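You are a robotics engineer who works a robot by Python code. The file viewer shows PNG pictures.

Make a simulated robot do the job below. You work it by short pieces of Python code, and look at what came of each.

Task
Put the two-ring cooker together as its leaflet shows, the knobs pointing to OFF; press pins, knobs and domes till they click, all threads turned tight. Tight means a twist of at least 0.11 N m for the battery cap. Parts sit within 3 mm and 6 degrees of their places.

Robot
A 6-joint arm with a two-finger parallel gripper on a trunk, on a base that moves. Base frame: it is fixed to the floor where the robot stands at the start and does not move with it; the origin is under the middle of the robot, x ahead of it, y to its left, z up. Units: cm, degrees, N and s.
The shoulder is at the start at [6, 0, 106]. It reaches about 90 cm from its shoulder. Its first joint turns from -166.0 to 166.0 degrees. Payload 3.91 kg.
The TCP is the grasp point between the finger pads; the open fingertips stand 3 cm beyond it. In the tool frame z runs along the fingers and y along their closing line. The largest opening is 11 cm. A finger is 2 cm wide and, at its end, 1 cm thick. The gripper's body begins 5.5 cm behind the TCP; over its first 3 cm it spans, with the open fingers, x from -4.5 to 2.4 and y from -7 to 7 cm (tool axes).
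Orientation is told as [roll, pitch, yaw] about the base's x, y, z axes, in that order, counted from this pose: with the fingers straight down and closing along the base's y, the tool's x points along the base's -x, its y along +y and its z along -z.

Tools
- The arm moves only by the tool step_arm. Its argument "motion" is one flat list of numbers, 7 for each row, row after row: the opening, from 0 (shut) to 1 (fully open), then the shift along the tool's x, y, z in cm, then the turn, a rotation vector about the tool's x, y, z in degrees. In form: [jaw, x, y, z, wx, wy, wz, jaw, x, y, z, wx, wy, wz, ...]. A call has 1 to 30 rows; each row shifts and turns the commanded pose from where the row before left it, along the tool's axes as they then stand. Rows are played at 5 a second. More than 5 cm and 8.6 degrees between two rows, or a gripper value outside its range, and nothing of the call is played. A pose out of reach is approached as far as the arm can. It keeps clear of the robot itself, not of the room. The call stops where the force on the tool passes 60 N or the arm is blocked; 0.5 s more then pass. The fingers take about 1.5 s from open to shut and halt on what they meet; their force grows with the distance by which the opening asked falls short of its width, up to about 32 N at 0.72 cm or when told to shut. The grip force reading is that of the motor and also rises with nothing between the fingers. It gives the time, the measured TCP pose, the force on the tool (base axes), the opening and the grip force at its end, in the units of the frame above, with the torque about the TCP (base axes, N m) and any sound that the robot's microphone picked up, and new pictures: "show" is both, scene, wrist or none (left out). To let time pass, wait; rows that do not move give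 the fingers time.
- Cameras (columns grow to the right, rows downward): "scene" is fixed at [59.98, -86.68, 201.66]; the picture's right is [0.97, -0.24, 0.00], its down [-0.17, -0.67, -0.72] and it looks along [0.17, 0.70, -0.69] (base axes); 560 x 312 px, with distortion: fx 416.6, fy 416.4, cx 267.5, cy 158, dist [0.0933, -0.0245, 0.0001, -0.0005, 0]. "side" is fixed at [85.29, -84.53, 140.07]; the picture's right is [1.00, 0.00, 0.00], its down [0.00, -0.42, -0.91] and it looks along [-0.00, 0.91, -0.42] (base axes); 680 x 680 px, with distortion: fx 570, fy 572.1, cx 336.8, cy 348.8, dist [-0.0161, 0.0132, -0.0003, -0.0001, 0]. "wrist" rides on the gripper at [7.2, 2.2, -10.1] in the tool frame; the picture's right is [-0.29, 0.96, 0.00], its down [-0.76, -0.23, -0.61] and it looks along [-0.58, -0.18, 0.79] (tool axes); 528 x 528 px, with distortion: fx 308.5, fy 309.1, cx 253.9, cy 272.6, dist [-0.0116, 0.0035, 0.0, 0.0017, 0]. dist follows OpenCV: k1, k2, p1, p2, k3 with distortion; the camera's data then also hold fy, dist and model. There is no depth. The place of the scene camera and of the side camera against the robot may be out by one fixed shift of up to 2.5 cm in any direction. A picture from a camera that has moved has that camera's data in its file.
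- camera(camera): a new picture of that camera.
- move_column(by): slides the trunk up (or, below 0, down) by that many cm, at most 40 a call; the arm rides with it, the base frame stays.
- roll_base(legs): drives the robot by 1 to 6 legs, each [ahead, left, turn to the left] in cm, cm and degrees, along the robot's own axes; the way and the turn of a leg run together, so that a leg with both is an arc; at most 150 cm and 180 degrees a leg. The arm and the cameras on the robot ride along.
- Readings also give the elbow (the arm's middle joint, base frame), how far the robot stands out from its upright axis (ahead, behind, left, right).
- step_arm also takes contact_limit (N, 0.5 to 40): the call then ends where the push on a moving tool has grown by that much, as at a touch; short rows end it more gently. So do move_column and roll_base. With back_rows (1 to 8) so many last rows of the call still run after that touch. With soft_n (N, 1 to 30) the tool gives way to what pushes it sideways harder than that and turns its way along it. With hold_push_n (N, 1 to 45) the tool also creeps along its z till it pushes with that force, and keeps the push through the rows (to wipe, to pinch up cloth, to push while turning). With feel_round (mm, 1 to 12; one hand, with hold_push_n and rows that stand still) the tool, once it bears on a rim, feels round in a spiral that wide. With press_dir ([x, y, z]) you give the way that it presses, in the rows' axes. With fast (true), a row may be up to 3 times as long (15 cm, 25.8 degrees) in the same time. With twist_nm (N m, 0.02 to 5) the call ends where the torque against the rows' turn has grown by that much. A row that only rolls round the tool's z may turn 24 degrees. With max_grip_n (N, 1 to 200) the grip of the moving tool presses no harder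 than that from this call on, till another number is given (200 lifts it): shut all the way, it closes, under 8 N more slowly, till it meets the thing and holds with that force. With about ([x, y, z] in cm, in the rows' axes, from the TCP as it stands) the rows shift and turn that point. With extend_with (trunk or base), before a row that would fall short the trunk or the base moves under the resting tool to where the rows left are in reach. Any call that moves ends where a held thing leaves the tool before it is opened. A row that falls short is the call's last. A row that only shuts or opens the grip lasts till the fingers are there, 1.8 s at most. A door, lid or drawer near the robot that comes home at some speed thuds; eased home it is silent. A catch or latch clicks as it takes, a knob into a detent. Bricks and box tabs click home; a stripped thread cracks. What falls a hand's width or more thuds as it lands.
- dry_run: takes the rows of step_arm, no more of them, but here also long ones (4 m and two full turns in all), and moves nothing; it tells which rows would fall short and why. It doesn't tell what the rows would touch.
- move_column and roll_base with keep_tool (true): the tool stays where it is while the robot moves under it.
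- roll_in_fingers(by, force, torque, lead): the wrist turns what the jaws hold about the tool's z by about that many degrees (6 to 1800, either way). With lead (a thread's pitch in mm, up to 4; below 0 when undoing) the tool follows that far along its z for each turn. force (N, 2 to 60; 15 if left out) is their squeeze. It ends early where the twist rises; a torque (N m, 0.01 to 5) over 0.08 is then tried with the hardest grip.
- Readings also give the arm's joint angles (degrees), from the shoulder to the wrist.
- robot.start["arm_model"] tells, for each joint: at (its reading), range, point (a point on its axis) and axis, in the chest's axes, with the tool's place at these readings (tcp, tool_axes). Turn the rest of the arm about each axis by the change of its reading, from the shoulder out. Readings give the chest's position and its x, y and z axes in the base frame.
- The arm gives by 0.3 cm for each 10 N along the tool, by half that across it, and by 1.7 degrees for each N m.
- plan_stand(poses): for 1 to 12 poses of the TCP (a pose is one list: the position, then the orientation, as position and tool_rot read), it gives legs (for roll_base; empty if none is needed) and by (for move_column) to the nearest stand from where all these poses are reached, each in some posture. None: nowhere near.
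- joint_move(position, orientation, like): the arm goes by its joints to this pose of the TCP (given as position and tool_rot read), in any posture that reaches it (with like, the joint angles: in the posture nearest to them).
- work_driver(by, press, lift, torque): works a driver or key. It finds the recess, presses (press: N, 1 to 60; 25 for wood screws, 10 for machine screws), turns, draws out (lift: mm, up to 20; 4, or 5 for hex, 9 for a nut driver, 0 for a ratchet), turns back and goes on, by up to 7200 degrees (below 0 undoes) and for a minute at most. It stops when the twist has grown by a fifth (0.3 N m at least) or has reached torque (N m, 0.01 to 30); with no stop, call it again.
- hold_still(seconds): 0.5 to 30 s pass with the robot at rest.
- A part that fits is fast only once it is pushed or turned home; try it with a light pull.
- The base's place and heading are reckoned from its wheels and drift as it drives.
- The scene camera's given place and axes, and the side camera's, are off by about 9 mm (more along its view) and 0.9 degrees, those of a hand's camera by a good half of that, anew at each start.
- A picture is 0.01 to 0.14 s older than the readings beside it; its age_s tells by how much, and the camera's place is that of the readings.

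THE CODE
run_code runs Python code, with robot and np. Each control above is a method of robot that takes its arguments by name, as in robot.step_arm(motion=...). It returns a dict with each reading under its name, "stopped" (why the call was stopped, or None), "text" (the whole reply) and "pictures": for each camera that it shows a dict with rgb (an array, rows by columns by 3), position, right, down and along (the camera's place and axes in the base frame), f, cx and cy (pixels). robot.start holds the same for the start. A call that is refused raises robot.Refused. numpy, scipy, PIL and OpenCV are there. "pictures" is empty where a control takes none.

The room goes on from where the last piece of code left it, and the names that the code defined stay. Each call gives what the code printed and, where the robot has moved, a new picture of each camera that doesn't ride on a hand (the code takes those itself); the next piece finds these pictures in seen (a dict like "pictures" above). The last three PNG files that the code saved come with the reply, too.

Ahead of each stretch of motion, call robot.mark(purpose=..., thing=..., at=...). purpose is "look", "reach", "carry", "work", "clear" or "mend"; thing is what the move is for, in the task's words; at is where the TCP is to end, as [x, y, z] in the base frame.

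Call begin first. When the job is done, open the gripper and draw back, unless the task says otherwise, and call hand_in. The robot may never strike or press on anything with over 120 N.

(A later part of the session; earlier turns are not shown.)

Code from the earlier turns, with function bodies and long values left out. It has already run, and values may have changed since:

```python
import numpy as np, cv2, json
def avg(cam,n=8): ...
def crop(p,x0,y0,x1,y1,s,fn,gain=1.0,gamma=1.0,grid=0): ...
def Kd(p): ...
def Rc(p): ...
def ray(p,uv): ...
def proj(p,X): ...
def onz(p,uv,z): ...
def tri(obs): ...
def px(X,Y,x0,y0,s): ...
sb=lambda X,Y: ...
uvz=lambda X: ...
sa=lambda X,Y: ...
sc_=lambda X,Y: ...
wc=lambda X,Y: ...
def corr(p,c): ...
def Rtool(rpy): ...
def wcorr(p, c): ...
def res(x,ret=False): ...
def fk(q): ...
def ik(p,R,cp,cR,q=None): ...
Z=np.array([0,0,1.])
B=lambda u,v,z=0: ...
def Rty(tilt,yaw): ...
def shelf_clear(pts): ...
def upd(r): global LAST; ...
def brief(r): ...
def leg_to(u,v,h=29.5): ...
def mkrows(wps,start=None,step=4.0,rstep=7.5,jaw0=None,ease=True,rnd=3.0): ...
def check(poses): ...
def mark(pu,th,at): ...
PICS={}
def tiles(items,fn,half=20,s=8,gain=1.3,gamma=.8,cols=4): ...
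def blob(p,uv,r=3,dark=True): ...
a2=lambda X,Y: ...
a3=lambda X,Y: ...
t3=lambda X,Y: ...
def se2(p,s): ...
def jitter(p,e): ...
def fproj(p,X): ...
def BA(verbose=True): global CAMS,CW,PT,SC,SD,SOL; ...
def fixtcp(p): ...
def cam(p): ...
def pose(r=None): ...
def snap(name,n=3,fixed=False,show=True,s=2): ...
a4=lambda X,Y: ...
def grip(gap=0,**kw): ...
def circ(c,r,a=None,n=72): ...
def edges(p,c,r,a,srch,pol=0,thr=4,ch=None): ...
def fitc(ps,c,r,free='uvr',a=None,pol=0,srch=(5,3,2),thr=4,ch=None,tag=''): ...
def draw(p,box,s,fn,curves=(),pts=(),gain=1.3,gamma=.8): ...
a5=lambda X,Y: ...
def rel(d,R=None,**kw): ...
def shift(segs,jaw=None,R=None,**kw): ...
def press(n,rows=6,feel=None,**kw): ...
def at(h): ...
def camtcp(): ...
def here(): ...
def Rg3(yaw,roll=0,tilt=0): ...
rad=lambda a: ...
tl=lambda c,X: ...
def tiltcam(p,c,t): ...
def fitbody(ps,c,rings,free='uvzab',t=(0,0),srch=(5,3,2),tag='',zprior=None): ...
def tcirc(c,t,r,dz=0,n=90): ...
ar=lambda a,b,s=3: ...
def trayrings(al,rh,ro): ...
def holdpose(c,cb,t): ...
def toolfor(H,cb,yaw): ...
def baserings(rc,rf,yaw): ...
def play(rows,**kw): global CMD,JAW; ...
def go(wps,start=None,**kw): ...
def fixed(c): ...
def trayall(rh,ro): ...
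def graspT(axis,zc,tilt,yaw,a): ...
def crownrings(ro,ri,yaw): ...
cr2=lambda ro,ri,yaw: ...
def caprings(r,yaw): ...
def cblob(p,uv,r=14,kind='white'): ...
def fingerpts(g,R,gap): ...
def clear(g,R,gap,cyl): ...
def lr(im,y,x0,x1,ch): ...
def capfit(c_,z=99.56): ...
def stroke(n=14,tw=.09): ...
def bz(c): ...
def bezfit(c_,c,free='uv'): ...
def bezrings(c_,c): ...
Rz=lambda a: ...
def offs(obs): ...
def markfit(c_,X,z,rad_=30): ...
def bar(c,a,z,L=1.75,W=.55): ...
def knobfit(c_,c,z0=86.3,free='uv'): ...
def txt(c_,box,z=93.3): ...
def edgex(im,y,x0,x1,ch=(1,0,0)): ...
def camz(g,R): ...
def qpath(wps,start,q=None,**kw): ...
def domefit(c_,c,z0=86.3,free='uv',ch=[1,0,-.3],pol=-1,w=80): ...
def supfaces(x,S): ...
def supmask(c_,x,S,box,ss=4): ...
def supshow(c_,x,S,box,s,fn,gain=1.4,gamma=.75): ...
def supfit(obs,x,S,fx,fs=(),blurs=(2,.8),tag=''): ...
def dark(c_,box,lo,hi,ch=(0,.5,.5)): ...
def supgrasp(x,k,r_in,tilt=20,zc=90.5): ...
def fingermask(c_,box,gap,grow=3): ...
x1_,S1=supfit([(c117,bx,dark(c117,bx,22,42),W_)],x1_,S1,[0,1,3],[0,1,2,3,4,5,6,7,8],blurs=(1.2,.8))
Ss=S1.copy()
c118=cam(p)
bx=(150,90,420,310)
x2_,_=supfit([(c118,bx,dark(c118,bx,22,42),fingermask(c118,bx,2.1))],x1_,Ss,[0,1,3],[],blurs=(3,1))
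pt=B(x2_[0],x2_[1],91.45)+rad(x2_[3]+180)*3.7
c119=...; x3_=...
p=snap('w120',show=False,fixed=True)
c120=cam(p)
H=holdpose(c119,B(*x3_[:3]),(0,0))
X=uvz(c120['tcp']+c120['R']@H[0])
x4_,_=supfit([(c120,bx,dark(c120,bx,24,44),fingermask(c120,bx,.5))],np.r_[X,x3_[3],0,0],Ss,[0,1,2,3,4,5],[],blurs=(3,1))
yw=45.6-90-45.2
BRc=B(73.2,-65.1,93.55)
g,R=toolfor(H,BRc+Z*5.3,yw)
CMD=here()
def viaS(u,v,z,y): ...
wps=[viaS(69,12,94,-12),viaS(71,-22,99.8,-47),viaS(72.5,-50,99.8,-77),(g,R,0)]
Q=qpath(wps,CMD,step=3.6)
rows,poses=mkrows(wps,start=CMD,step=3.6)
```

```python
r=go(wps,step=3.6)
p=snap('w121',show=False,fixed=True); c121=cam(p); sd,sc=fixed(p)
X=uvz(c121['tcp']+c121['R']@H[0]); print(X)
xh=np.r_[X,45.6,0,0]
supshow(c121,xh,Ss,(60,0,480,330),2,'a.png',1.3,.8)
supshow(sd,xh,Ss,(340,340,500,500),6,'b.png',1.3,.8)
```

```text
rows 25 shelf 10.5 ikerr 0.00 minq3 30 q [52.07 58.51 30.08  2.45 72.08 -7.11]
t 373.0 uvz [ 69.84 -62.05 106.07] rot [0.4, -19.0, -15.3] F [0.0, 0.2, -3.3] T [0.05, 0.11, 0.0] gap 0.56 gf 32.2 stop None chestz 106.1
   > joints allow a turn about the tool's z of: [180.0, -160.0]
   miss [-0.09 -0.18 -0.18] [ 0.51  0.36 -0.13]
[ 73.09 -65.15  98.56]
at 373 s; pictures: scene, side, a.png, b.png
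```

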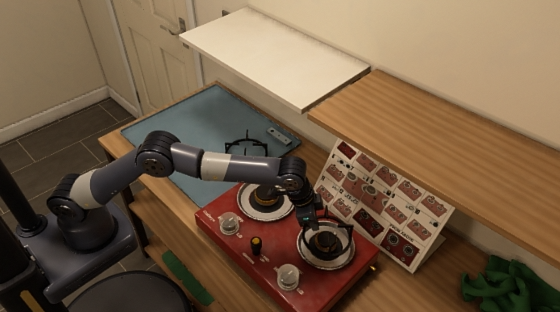

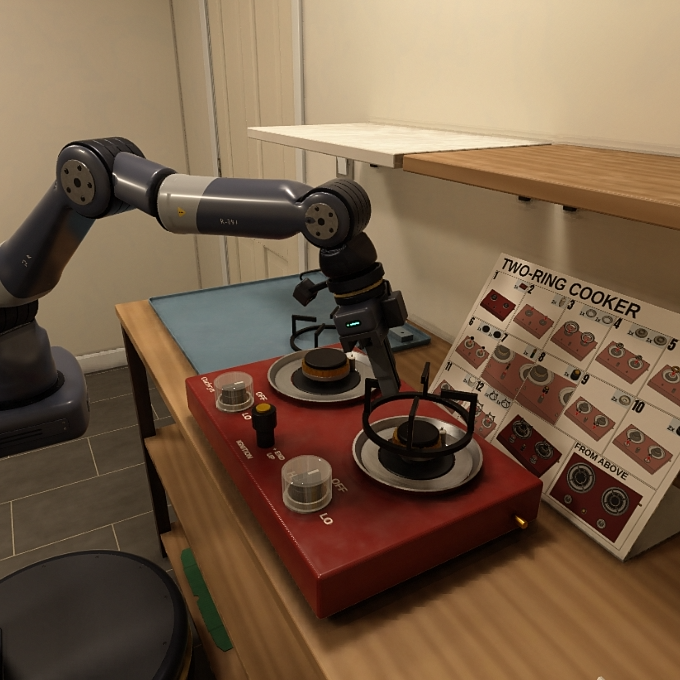

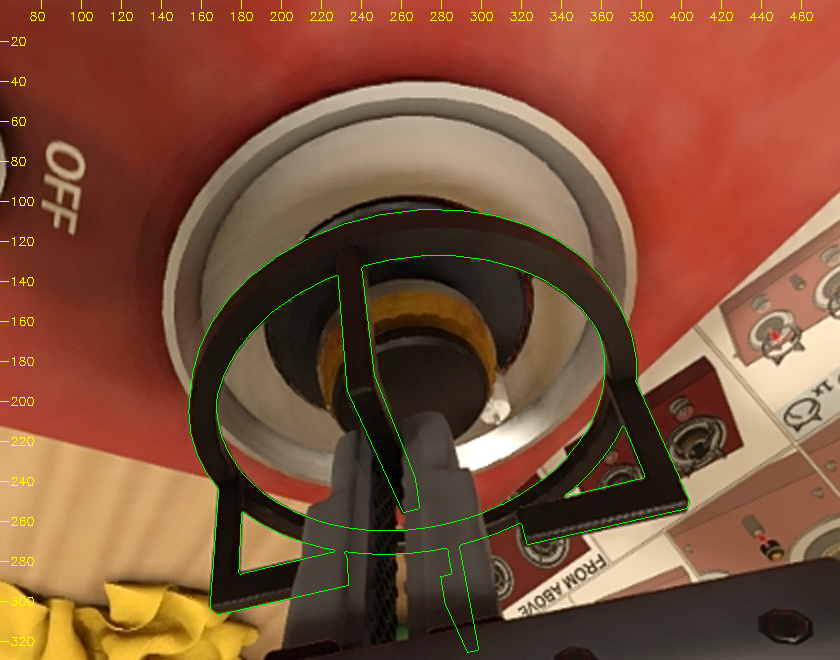

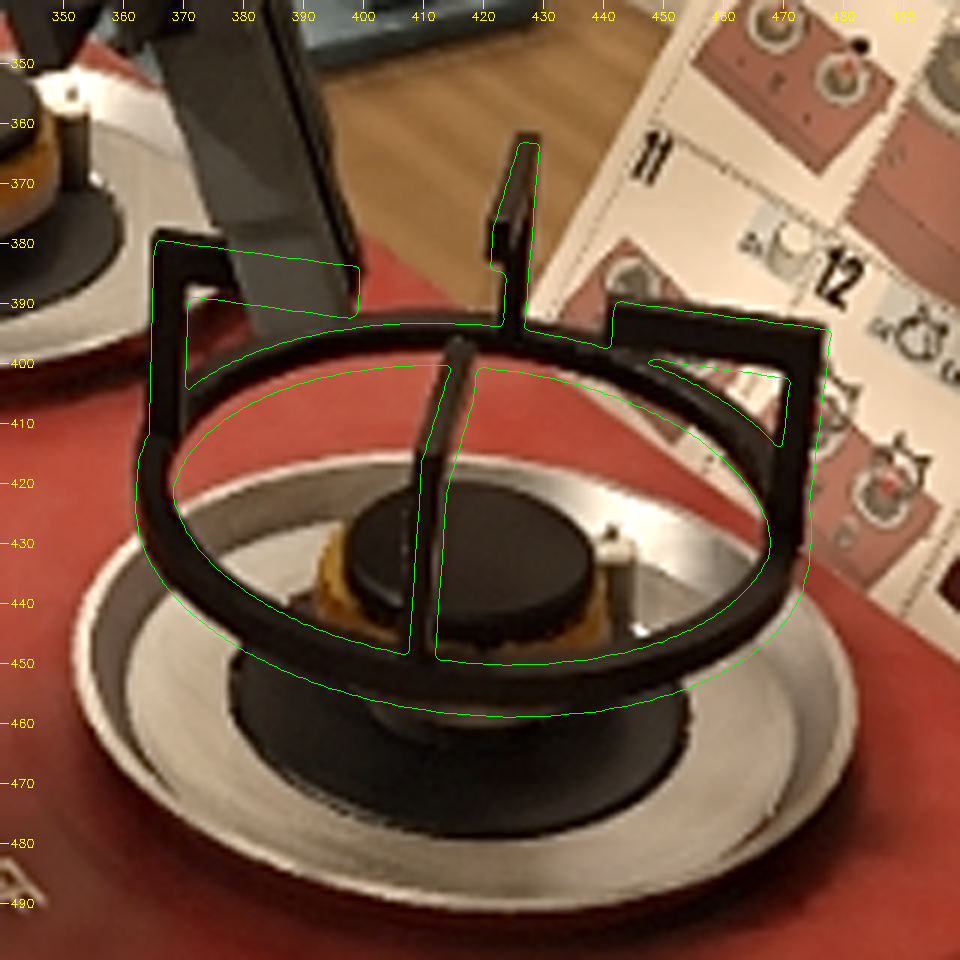

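```python
def supoff(c_,sd,Cc,Ro,S,xh,sbox):
    az=np.degrees(np.arctan2(*uvz(c_['position']-Cc)[1::-1]))
    tw,rw=fitc(c_,Cc*[1,1,0]+Z*94.65,Ro,'uvr',a=ar(az-85,az+85),pol=-1,ch=[0,1,1],srch=(6,3,2),tag='tray wrist')
    ts,rs=fitc(sd,Cc*[1,1,0]+Z*94.65,Ro,'uvr',a=ar(150,350),pol=-1,ch=[0,1,1],srch=(3,2,1.5),tag='tray side')
    x0,y0,x1,y1=sbox; im=sd['rgb'][y0:y1,x0:x1].astype(float); D=np.clip((48-im[...,0])/(48-18),0,1)
    m=supmask(sd,xh,S,sbox); W=(cv2.dilate((m>.1).astype(np.uint8),np.ones((7,7),np.uint8))>0)*1.
    base=np.zeros_like(W,np.uint8)
    for z_,r_ in((93.7,Ro-3.4),(97.8,Ro-5.3)): cv2.fillConvexPoly(base,cv2.convexHull((fproj(sd,circ(Cc*[1,1,0]+Z*z_,r_))-[x0,y0]).astype(np.int32)),1)
    c0=PICS[list(PICS)[-1]]
    for sy in(-1,1):
        P=np.array([[x_,sy*y_,z_] for x_ in(-1.1,1.1) for y_ in(0,2) for z_ in(3,-6)])@c_['R'].T+c_['tcp']; cv2.fillConvexPoly(base,cv2.convexHull((fproj(sd,P)-[x0,y0]).astype(np.int32)),1)
    W*=1-cv2.dilate(base,np.ones((3,3),np.uint8))
    xs2,_=supfit([(sd,sbox,D,W)],xh,S,[0,1,3],[],blurs=(1.5,.8),tag='side')
    return offs([(c_,B(*xh[:3]),0,tw,0),(sd,B(*xs2[:3]),0,ts,0)]),tw,ts,xs2
d,tw,ts,xs2=supoff(c121,sd,BRc,8.63,Ss,xh,(350,350,490,470))
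supshow(sd,xs2,Ss,(340,340,500,500),6,'b.png',1.3,.8)
```

```text
fit tray wrist [ 73.2  -65.16  94.65   8.59] n 57 med 0.16
fit tray side [ 73.31 -64.93  94.65   8.66] n 67 med 0.14
sup side [ 73.24 -64.79  98.56  45.27   0.     0.  ] [7.26 0.77 0.7  7.12 0.7  0.44 5.65 1.02 2.71]
  held [ 73.09 -65.15  98.56] target [ 73.2  -65.16  94.65] across 0.09 along 0.08
  held [ 73.24 -64.79  98.56] target [ 73.31 -64.93  94.65] across -0.15 along -0.07
  shift [ 0.15 -0.05  0.  ]
at 373 s; pictures: b.png
```

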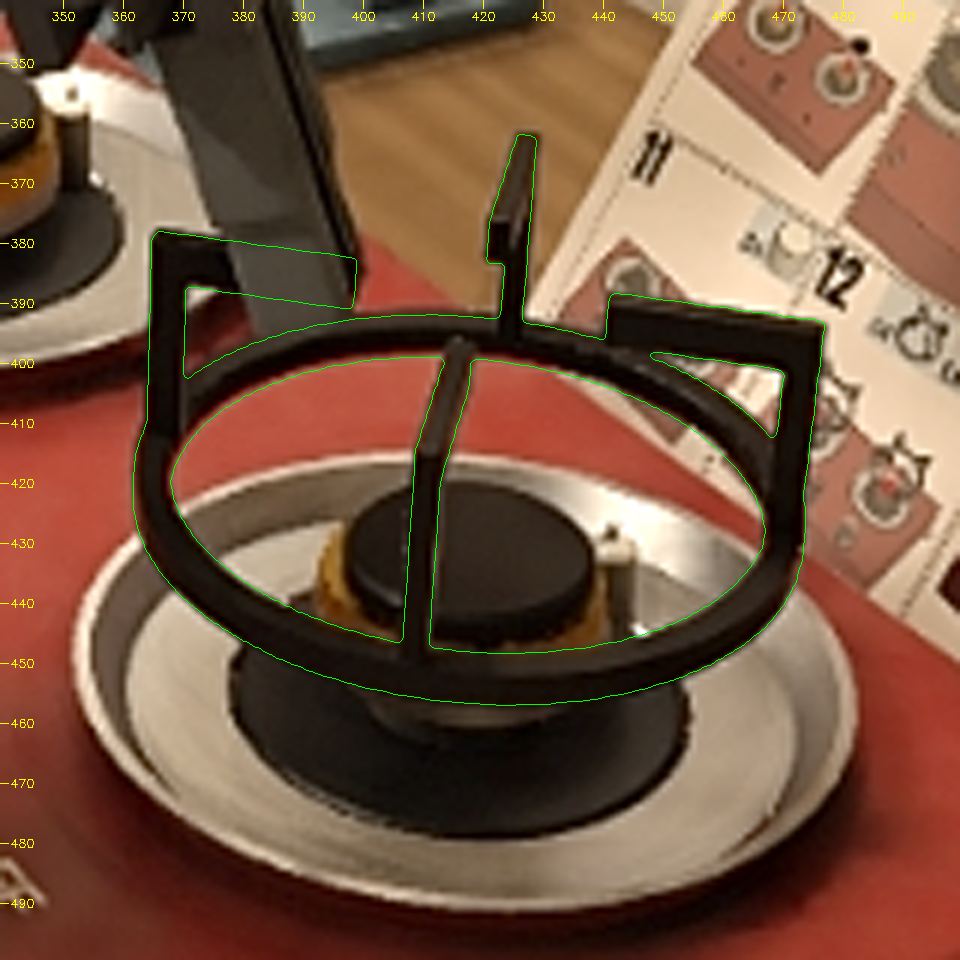

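```python
r=shift([(B(.13,-.04,-1.2),1),(B(0,0,-2.2),1),(B(0,0,-.9),1)])
p=snap('w122',show=False,fixed=True); c122=cam(p); sd,sc=fixed(p)
X=uvz(c122['tcp']+c122['R']@H[0]); print(X); xh=np.r_[X,45.4,0,0]
d,tw,ts,xs2=supoff(c122,sd,BRc,8.63,Ss,xh,(350,370,490,495))
supshow(c122,xh,Ss,(110,40,440,330),3,'a.png',1.3,.8)
supshow(sd,xs2,Ss,(340,360,500,500),6,'b.png',1.3,.8)
```

```text
t 374.8 uvz [ 70.02 -61.84 101.78] rot [0.5, -19.4, -15.3] F [0.0, 0.4, -3.9] T [-0.01, 0.19, 0.01] gap 0.56 gf 31.7 stop None chestz 106.1
   > joints allow a turn about the tool's z of: [180.0, -160.0]
[ 73.15 -65.    94.37]
fit tray wrist [ 73.1  -65.11  94.65   8.61] n 57 med 0.14
fit tray side [ 73.32 -64.94  94.65   8.66] n 67 med 0.16
sup side [ 73.28 -64.86  94.37  45.15   0.     0.  ] [7.26 0.77 0.7  7.12 0.7  0.44 5.65 1.02 2.71]
  held [ 73.15 -65.    94.37] target [ 73.1  -65.11  94.65] across -0.11 along 0.05
  held [ 73.28 -64.86  94.37] target [ 73.32 -64.94  94.65] across -0.08 along -0.05
  shift [-0.02 -0.15  0.  ]
at 375 s; pictures: scene, side, a.png, b.png
```

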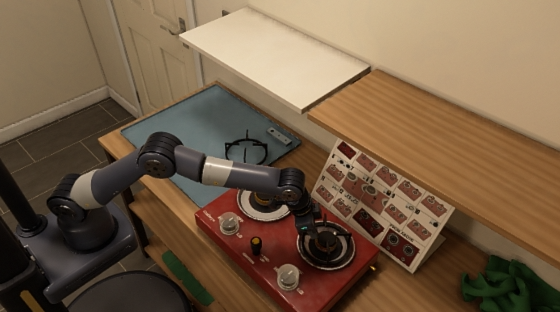

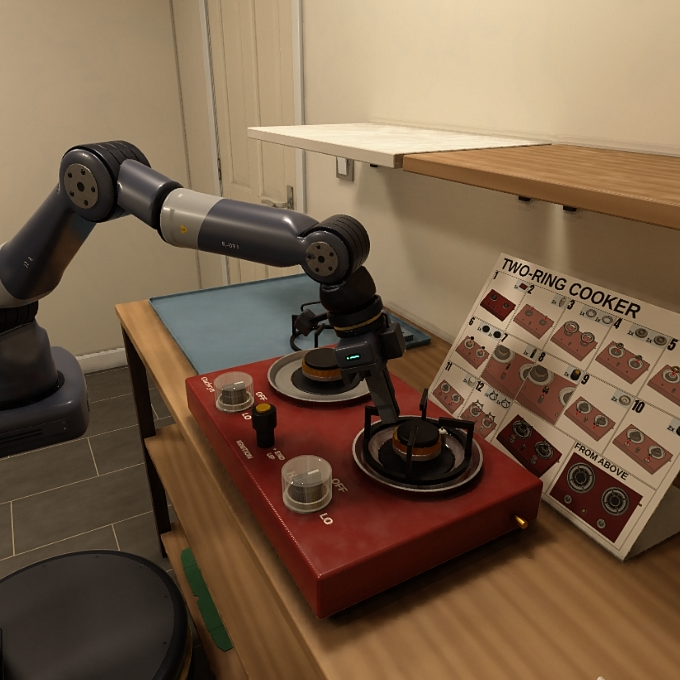

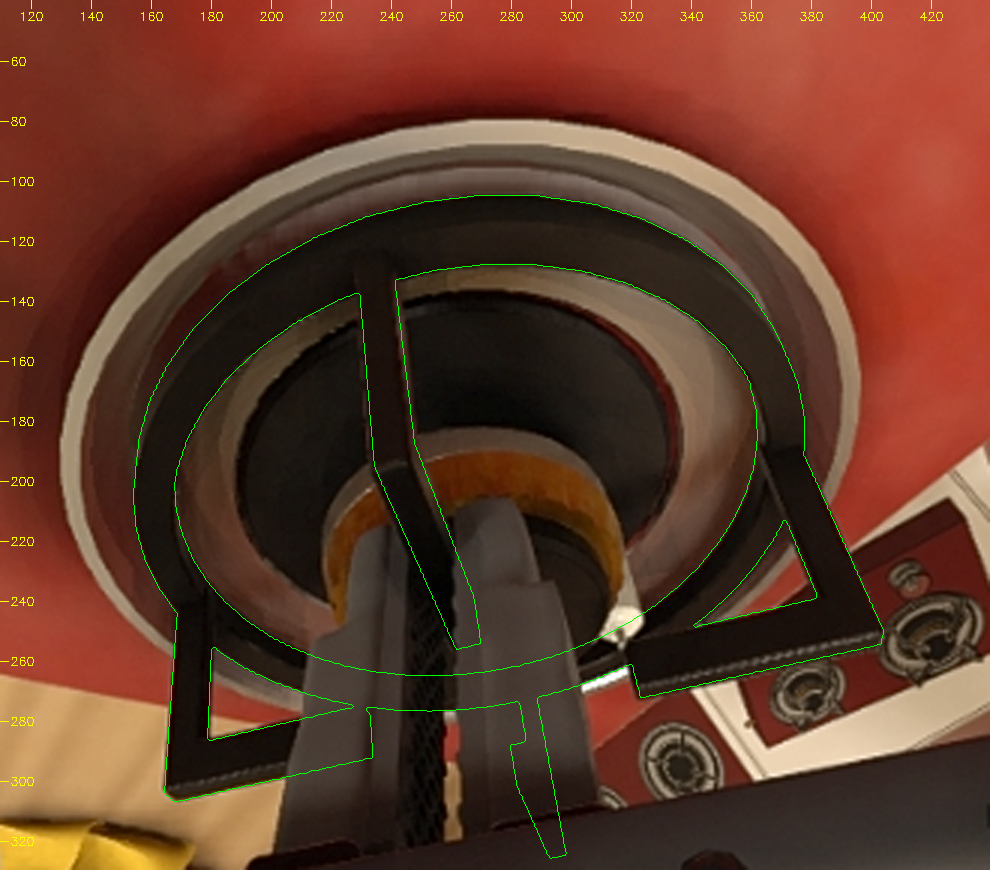

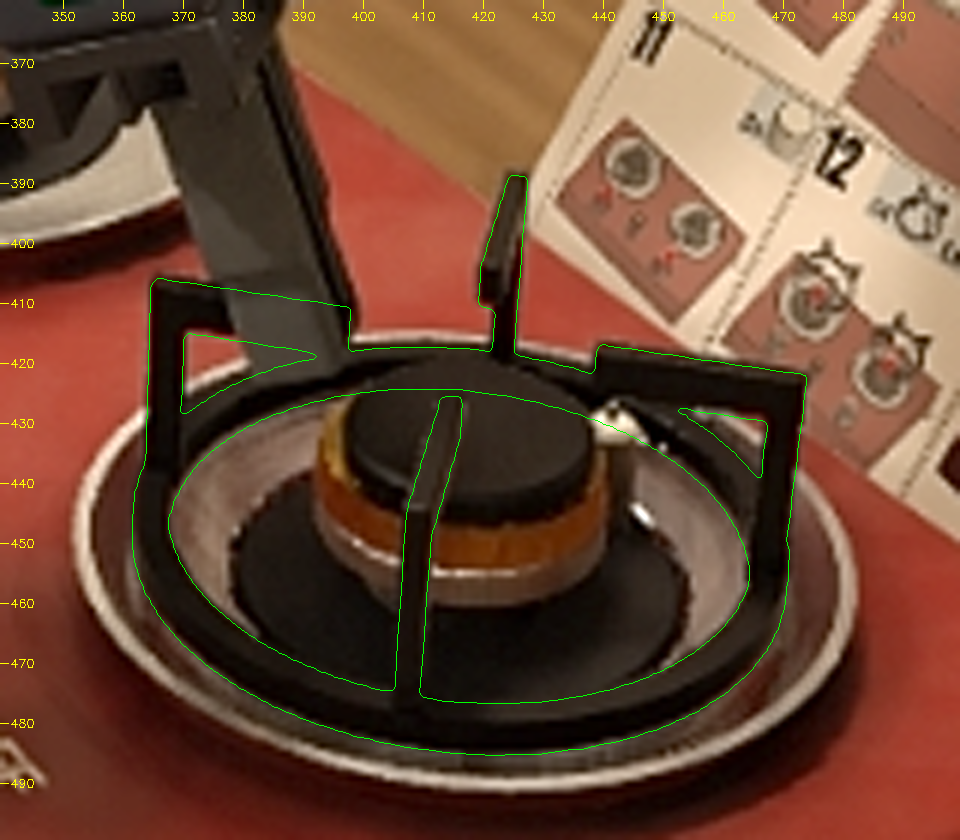

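```python
r=shift([(B(-.04,-.13,-.15),1),(B(0,0,-1.2),6)],contact_limit=4)
p=snap('w123',show=False,fixed=True); c123=cam(p); sd,sc=fixed(p)
X=uvz(c123['tcp']+c123['R']@H[0]); print(X); xh=np.r_[X,45.4,0,0]
d,tw,ts,xs2=supoff(c123,sd,BRc,8.63,Ss,xh,(350,370,490,495))
supshow(c123,xh,Ss,(110,40,440,330),3,'a.png',1.3,.8)
```

```text
t 376.6 uvz [ 70.02 -61.97 101.05] rot [0.3, -19.4, -15.2] F [-0.4, 0.8, -1.6] T [-0.04, 0.06, 0.01] gap 0.56 gf 32.2 stop stopped in row 6: the force on the tool changed by as much as was asked; the commanded pose now lies on the row's line, as far along as the tool got chestz 106.1
   > joints allow a turn about the tool's z of: [180.0, -160.0]
   > stopped in row 6: the force on the tool changed by as much as was asked; the commanded pose now lies on the row's line, as far along as the tool got
[ 73.31 -65.23  93.65]
fit tray wrist [ 73.25 -65.08  94.65   8.6 ] n 57 med 0.21
fit tray side [ 73.32 -64.94  94.65   8.66] n 67 med 0.16
sup side [ 73.33 -65.04  93.65  44.76   0.     0.  ] [7.26 0.77 0.7  7.12 0.7  0.44 5.65 1.02 2.71]
  held [ 73.31 -65.23  93.65] target [ 73.25 -65.08  94.65] across 0.04 along -0.15
  held [ 73.33 -65.04  93.65] target [ 73.32 -64.94  94.65] across 0.07 along 0.07
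  shift [-0.02  0.09  0.  ]
at 377 s; pictures: scene, side, a.png
```

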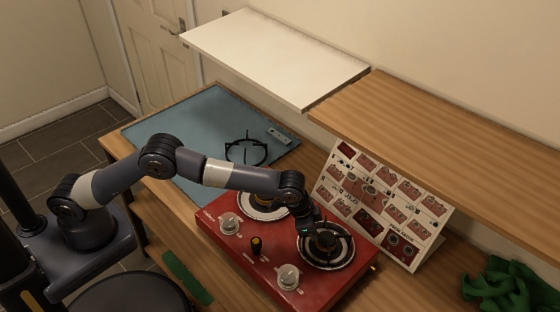

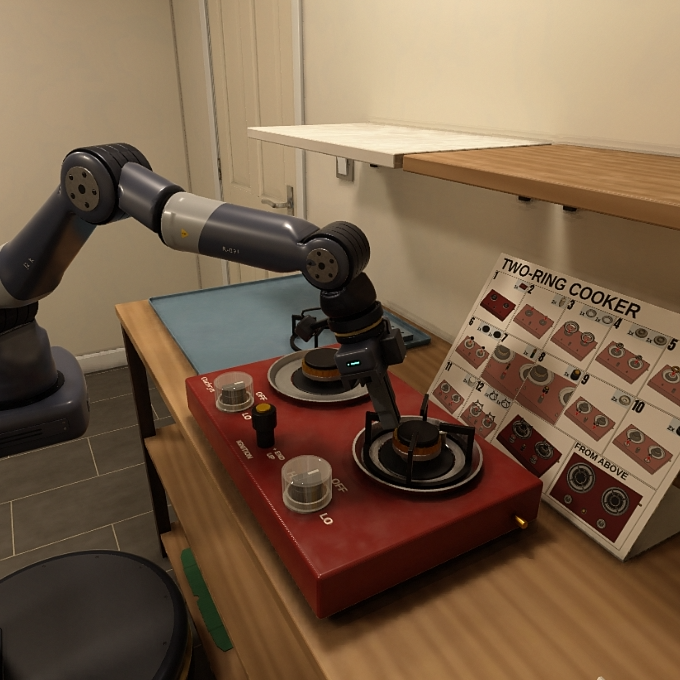

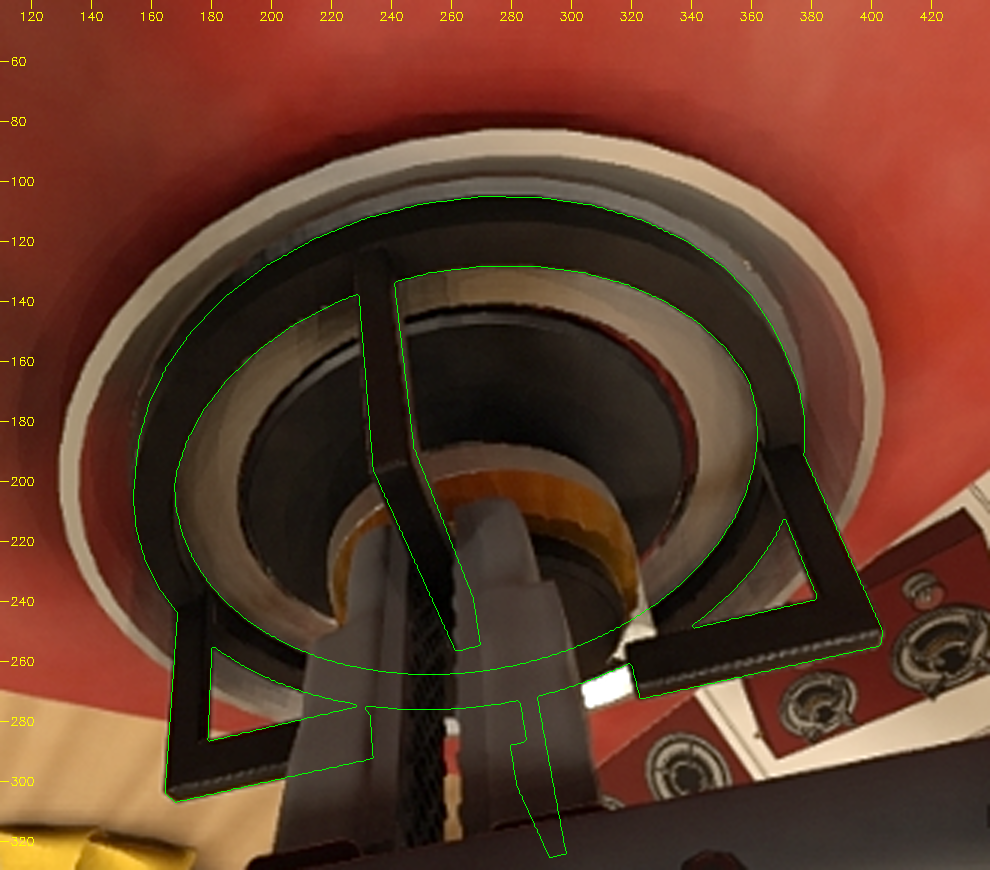

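```python
mark('clear','pan support',list(here()[0]+Z*3))
r=grip(2.4)
Sb=np.array([8.46,.77,.7,8.32,.7,.44,5.65,1.02,2.71]); xb=np.array([87.45,-12.75,86.3,45.3,0,0])
g,R=supgrasp(xb,1,2.75,zc=90.42); print(uvz(g))
pre=g-R[:,2]*3.0
CMD=here()
wps=[(CMD[0]+B(-.3,.3,3.4),None,2.4),(B(70,-45,104.6),None,2.6),(B(75,-20,102.5),R,2.8),(pre+B(-1.6,-1.5,2.2),R,2.8),(pre,R,2.8)]
mark('reach','pan support',list(g))
r=go(wps,step=4.4,rnd=2.2,minclear=2.5)
p=snap('w124',fixed=True,show=False); c124=cam(p); sd,sc=fixed(p)
bx=(135,60,425,310); W_=fingermask(c124,bx,2.9)
x1_,S1=supfit([(c124,bx,dark(c124,bx,22,42),W_)],xb,Sb,[0,1,3],[],blurs=(4,2))
x1_,S1=supfit([(c124,bx,dark(c124,bx,22,42),W_)],x1_,S1,[0,1,3],[0,3,6,8],blurs=(1.5,.8))
supshow(c124,x1_,S1,bx,3,'a.png',1.4,.75)
xr=np.array([73.3,-64.97,93.55,45.2,0,0])
supshow(sd,xr,Ss,(340,370,500,500),6,'b.png',1.3,.8)
```

```text
t 377.1 uvz [ 70.02 -61.99 101.07] rot [0.4, -19.4, -15.2] F [0.8, 0.4, -0.2] T [0.01, 0.0, 0.01] gap 2.38 gf 0.0 stop None chestz 106.11
   > mean force: [0.27, 0.3, -0.72]
   > joints allow a turn about the tool's z of: [180.0, -160.0]
[84.16 -9.5  93.57]
rows 15 shelf 4.4 ikerr 0.00 minq3 35 q [ -3.69  46.31  70.38 -19.38  51.53  59.69]
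t 381.2 uvz [83.21 -8.95 96.32] rot [-0.1, -19.9, -14.8] F [-0.1, 0.0, -0.3] T [-0.02, 0.0, 0.01] gap 2.75 gf 0.2 stop None chestz 105.99
   > joints allow a turn about the tool's z of: [110.0, -230.0]
   miss [-0.12 -0.04 -0.07] [-0.1   0.1   0.33]
sup  [ 87.59 -12.48  86.3   45.01   0.     0.  ] [8.46 0.77 0.7  8.32 0.7  0.44 5.65 1.02 2.71]
sup  [ 87.53 -12.41  86.3   45.01   0.     0.  ] [8.39 0.77 0.7  8.28 0.7  0.44 5.62 1.02 2.62]
at 381 s; pictures: scene, side, a.png, b.png
```

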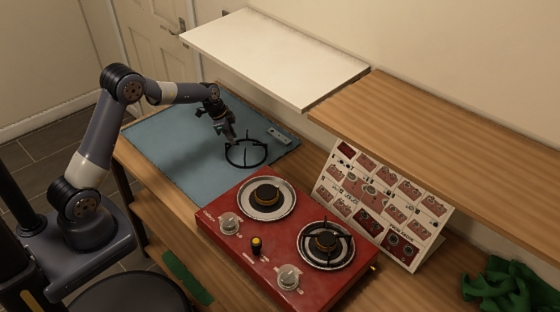

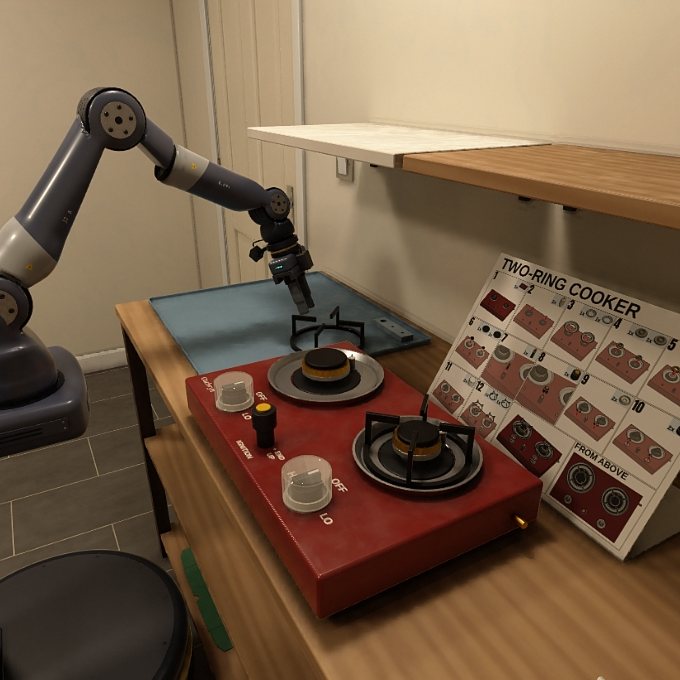

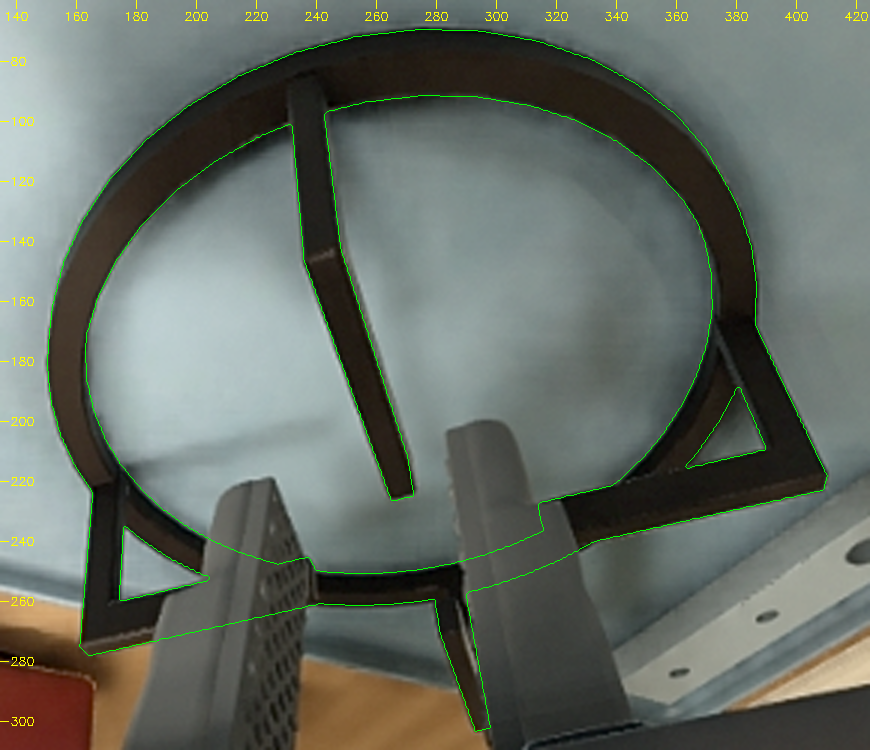

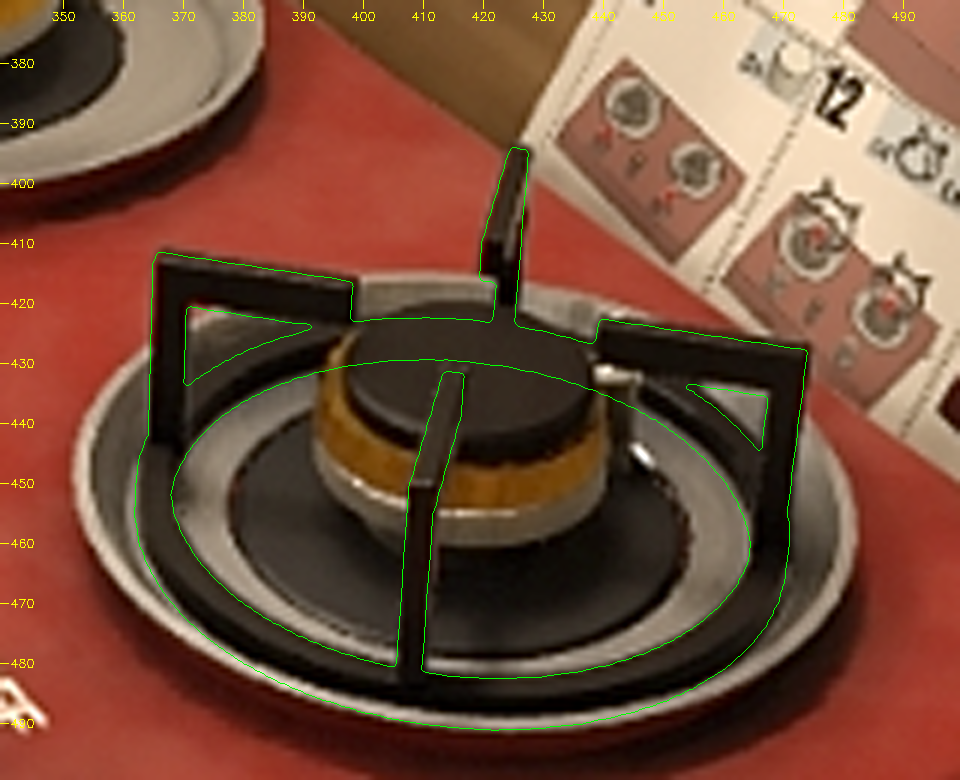

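```python
Sb=np.array([8.42,.77,.7,8.3,.7,.44,5.64,1.02,2.68]); x1_[:2]=[87.56,-12.45]
g,R=supgrasp(x1_,1,2.8,zc=90.45); print(uvz(g))
CMD=here()
r=go([(g,R,2.0)],step=1.5,ease=False)
p=snap('w125',show=False); c125=cam(p)
bx=(125,70,435,315)
x2_,_=supfit([(c125,bx,dark(c125,bx,22,42),fingermask(c125,bx,2.1))],x1_,Sb,[0,1,3],[],blurs=(3,1))
pt=B(x2_[0],x2_[1],91.45)+rad(x2_[3]+90)*3.7; print(tl(c125,pt))
if abs(tl(c125,pt)[1])<.25:
    r=grip(0,max_grip_n=200)
    p=snap('w126',show=False); c126=cam(p)
    x3_,_=supfit([(c126,bx,dark(c126,bx,22,42),fingermask(c126,bx,.5))],x2_,Sb,[0,1,3],[],blurs=(3,1))
    supshow(c126,x3_,Sb,bx,3,'b.png',1.4,.75)
    H=holdpose(c126,B(*x3_[:3]),(0,0))
    yw=45.6-x3_[3]; BLc=B(72.95,-39.65,93.55)
    g,R=toolfor(H,BLc+Z*5.4,yw); print(uvz(g))
    CMD=here()
    wps=[viaS(86.5,-12.3,89.5,0),viaS(78,-13.5,94.5,0),viaS(73.5,-21,99.8,yw),viaS(73,-35,99.7,yw),(g,R,0)]
    Q=qpath(wps,CMD,step=3.2); print(Q.round(0))
    rows,poses=mkrows(wps,start=CMD,step=3.2)
    print(np.array([uvz(p_+R_@H[0]) for p_,R_ in poses]).round(1).tolist())
```

```text
[84.25 -9.15 93.6 ]
rows 2 shelf 6.2 ikerr 0.00 minq3 69 q [ -3.11  49.65  69.46 -19.91  49.14  60.41]
t 382.2 uvz [84.18 -9.18 93.73] rot [0.3, -20.2, -16.0] F [-0.2, 0.2, -0.9] T [-0.03, -0.04, 0.01] gap 1.96 gf 0.1 stop None chestz 105.99
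   > joints allow a turn about the tool's z of: [110.0, -230.0]
   miss [-0.13 -0.03  0.1 ] [ 0.15 -0.28 -0.48]
sup  [ 87.3  -12.6   86.3   44.87   0.     0.  ] [8.42 0.77 0.7  8.3  0.7  0.44 5.64 1.02 2.68]
[-0.19 -0.12  2.42]
t 383.6 uvz [84.19 -9.2  93.75] rot [0.0, -20.3, -16.0] F [1.5, -1.2, 0.3] T [0.05, 0.18, 0.0] gap 0.57 gf 32.0 stop None chestz 105.99
   > mean force: [-0.22, -0.91, 0.15]
   > joints allow a turn about the tool's z of: [110.0, -230.0]
sup  [ 87.32 -12.56  86.3   44.72   0.     0.  ] [8.42 0.77 0.7  8.3  0.7  0.44 5.64 1.02 2.68]
[ 69.64 -36.34 106.33]
[[ 84.  -9.  95.  -3.  48.  70. -20.  50.  61.   0.   6.]
 [ 82.  -9.  97.  -3.  44.  73. -20.  52.  60.   0.   5.]
 [ 80.  -9.  99.  -3.  39.  78. -20.  51.  60.   0.   5.]
 [ 77. -10. 101.  -3.  34.  83. -20.  51.  60.   0.   6.]
 [ 75. -11. 102.  -2.  30.  87. -19.  51.  59.   0.   7.]
 [ 73. -13. 104.   0.  26.  89. -18.  52.  55.   0.   8.]
 [ 72. -15. 105.   4.  23.  90. -17.  52.  51.   0.   9.]
 [ 71. -17. 107.   7.  21.  91. -16.  53.  46.   0.  10.]
 [ 70. -20. 107.  11.  20.  91. -14.  53.  42.   0.  10.]
 [ 70. -23. 107.  15.  21.  90. -13.  52.  37.   0.  11.]
 [ 70. -26. 107.  19.  22.  89. -11.  52.  32.   0.  11.]
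 [ 70. -29. 107.  23.  23.  87. -10.  52.  27.   0.  11.]
 [ 70. -32. 107.  27.  25.  84.  -8.  52.  23.   0.  11.]
 [ 70. -35. 107.  30.  27.  82.  -7.  51.  18.   0.  11.]
 [ 70. -36. 106.  32.  28.  81.  -6.  51.  16.   0.  11.]]
[[87.0, -12.4, 87.8], [85.4, -12.5, 90.1], [82.9, -12.8, 91.6], [80.3, -13.2, 93.2], [78.1, -14.1, 94.7], [76.5, -16.0, 96.2], [75.2, -18.2, 97.8], [74.0, -20.5, 99.1], [73.4, -23.1, 99.8], [73.3, -26.1, 99.8], [73.2, -29.2, 99.7], [73.1, -32.2, 99.7], [73.0, -35.2, 99.6], [73.0, -38.2, 99.2], [73.0, -39.6, 99.0]]
at 384 s; pictures: scene, side, b.png
```

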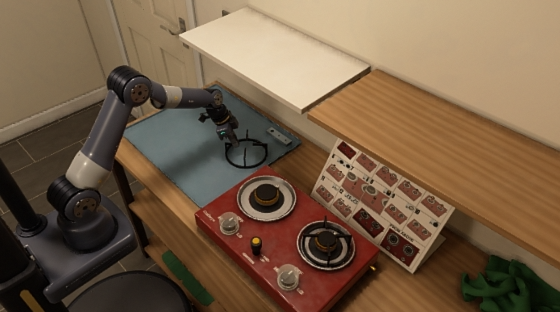

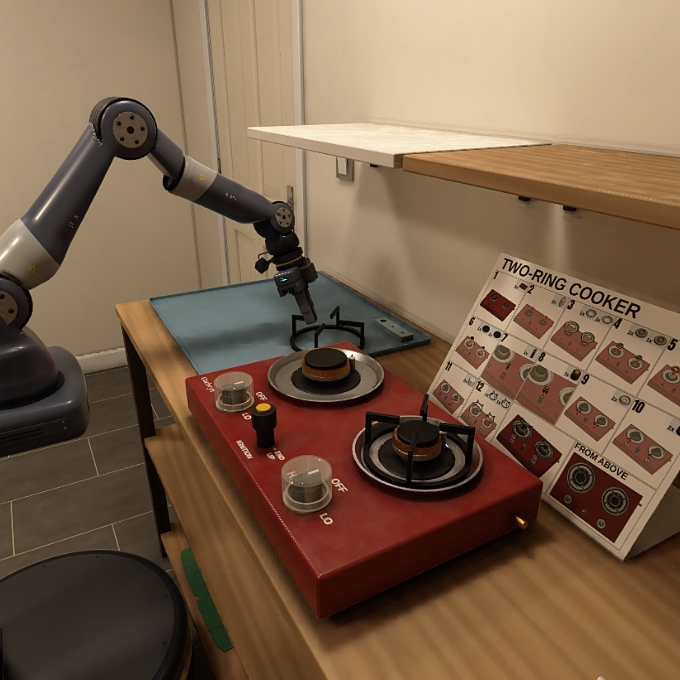

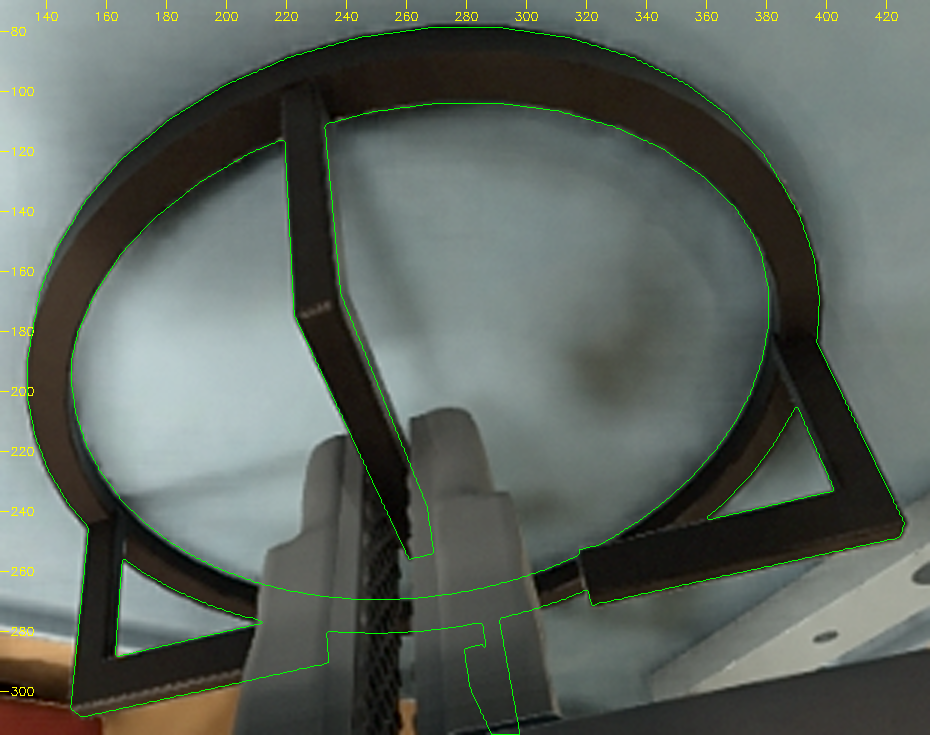

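```python
mark('carry','pan support',list(g-Z*5.4))
r=go([wps[0]],step=2.2)
p=snap('w127',show=False); c127=cam(p); X=uvz(c127['tcp']+c127['R']@H[0]); print(X)
x4_,_=supfit([(c127,bx,dark(c127,bx,24,44),fingermask(c127,bx,.5))],np.r_[X,x3_[3],0,0],Sb,[0,1,2,3,4,5],[],blurs=(3,1))
if np.hypot(*x4_[4:])<2.5:
    r=go(wps[1:],step=3.2,minclear=2.5)
    p=snap('w128',show=False,fixed=True); c128=cam(p); sd,sc=fixed(p)
    X=uvz(c128['tcp']+c128['R']@H[0]); print(X); xh=np.r_[X,45.6,0,0]
    d,tw,ts,xs2=supoff(c128,sd,BLc,9.81,Sb,xh,(262,300,390,385))
    supshow(c128,xh,Sb,(60,0,480,330),2,'a.png',1.3,.8)
    supshow(sd,xs2,Sb,(255,290,395,410),7,'b.png',1.3,.8)
```

```text
rows 3 shelf 5.0 ikerr 0.00 minq3 70 q [ -3.55  45.49  70.68 -19.58  52.08  60.37]
t 384.6 uvz [83.45 -8.77 96.84] rot [0.1, -19.9, -16.1] F [-0.2, -0.8, -3.7] T [0.05, 0.16, 0.01] gap 0.57 gf 31.8 stop None chestz 105.99
   > joints allow a turn about the tool's z of: [110.0, -230.0]
   miss [ 0.13  0.24 -0.08] [0.16 0.28 0.03]
[ 86.54 -11.96  89.35]
sup  [ 86.53 -11.94  89.43  44.72  -0.12  -0.04] [8.42 0.77 0.7  8.3  0.7  0.44 5.64 1.02 2.68]
rows 14 shelf 5.0 ikerr 0.00 minq3 73 q [32.   28.37 80.78 -5.86 51.23 16.32]
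t 387.9 uvz [ 69.82 -36.5  106.06] rot [-0.1, -20.4, -14.7] F [0.0, 0.9, -3.6] T [0.04, 0.19, -0.01] gap 0.57 gf 31.9 stop None chestz 105.97
   > joints allow a turn about the tool's z of: [150.0, -180.0]
   miss [ 0.26 -0.1  -0.35] [-0.11 -0.08  0.41]
[ 73.31 -39.67  98.52]
fit tray wrist [ 73.05 -39.35  94.65   9.74] n 51 med 0.09
fit tray side [ 73.01 -39.29  94.65   9.85] n 67 med 0.17
sup side [ 73.32 -39.29  98.52  45.6    0.     0.  ] [8.42 0.77 0.7  8.3  0.7  0.44 5.64 1.02 2.68]
  held [ 73.31 -39.67  98.52] target [ 73.05 -39.35  94.65] across -0.01 along -0.42
  held [ 73.32 -39.29  98.52] target [ 73.01 -39.29  94.65] across 0.27 along -0.14
  shift [-0.19  0.23  0.  ]
at 388 s; pictures: scene, side, a.png, b.png
```

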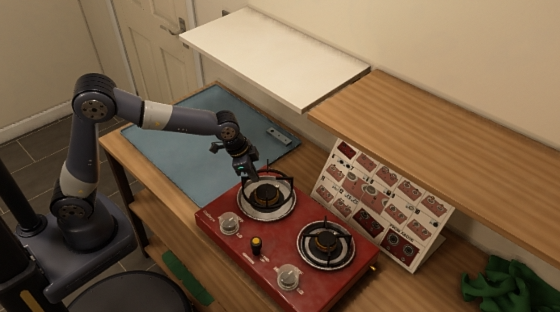

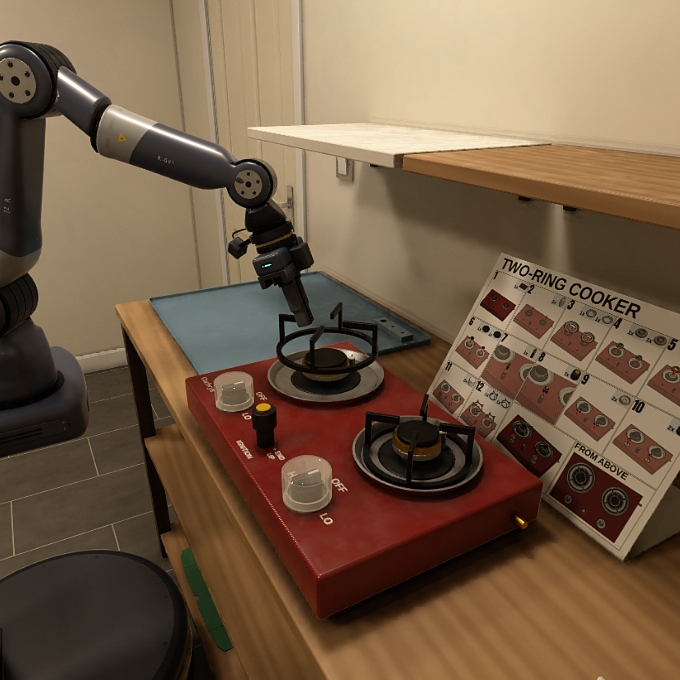

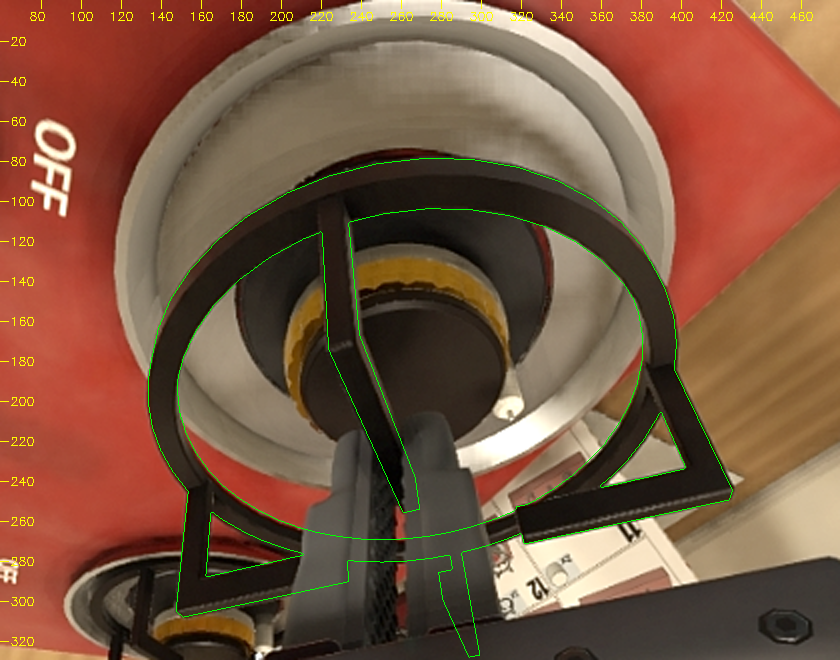

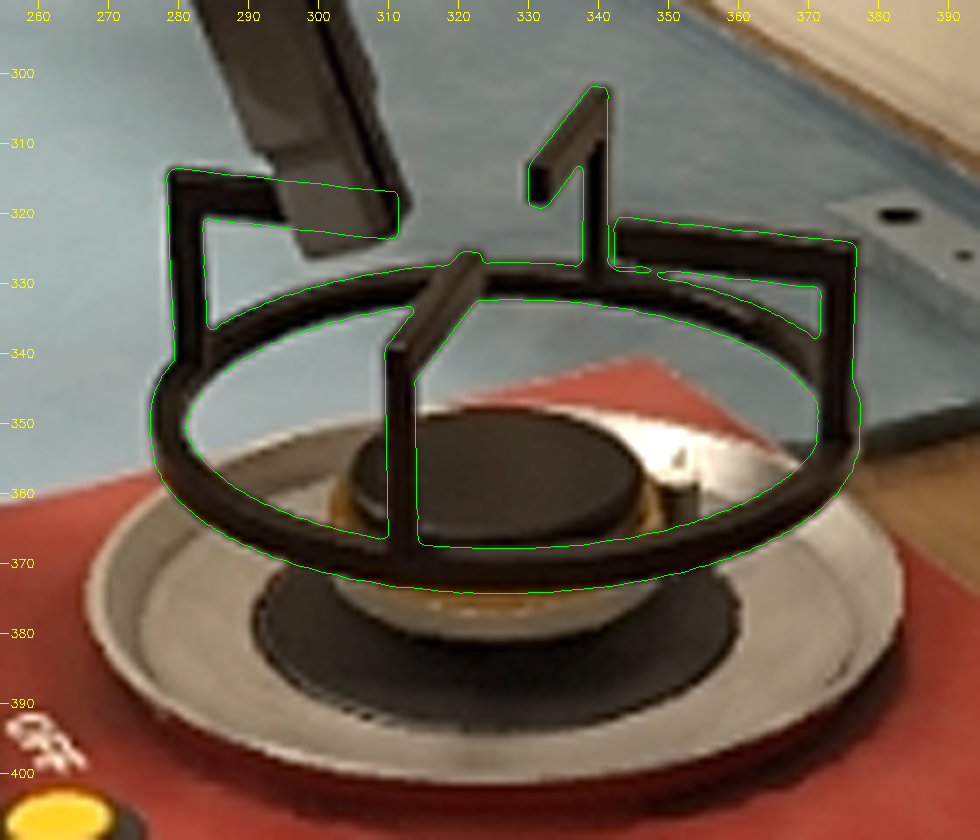

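```python
r=shift([(B(-.23,.2,-1.2),1),(B(0,0,-2.1),1),(B(0,0,-.9),1)])
p=snap('w129',show=False,fixed=True); c129=cam(p); sd,sc=fixed(p)
X=uvz(c129['tcp']+c129['R']@H[0]); print(X); xh=np.r_[X,45.6,0,0]
d,tw,ts,xs2=supoff(c129,sd,BLc,9.81,Sb,xh,(262,320,390,402))
az=np.degrees(np.arctan2(*uvz(c129['position']-BLc)[1::-1]))
cr,rc=fitc(c129,BLc*[1,1,0]+Z*96.1,3.95,'uvr',a=np.r_[ar(az-80,az-25),ar(az+5,az+80)],pol=0,ch=[1,0,-1],srch=(6,3,2),tag='crown')
c=supshow(c129,xh,Sb,(90,10,450,330),3,'a.png',1.3,.8)
draw(c129,(90,10,450,330),3,'b.png',[circ(cr,rc),circ(tw,9.75)])
```

```text
t 388.8 uvz [ 69.57 -36.27 101.89] rot [-0.1, -20.4, -14.7] F [-0.1, 0.0, -4.1] T [0.06, 0.2, -0.01] gap 0.57 gf 32.2 stop None chestz 105.97
   > joints allow a turn about the tool's z of: [150.0, -190.0]
[ 72.97 -39.48  94.53]
fit tray wrist [ 72.94 -39.62  94.65   9.82] n 57 med 0.16
fit tray side [ 73.01 -39.31  94.65   9.85] n 67 med 0.13
sup side [ 73.04 -39.15  94.53  45.5    0.     0.  ] [8.42 0.77 0.7  8.3  0.7  0.44 5.64 1.02 2.68]
  held [ 72.97 -39.48  94.53] target [ 72.94 -39.62  94.65] across -0.1 along 0.09
  held [ 73.04 -39.15  94.53] target [ 73.01 -39.31  94.65] across -0.05 along -0.16
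  shift [-0.02 -0.14  0.  ]
fit crown [ 72.73 -39.7   96.1    3.99] n 39 med 0.14
at 389 s; pictures: scene, side, a.png, b.png
```

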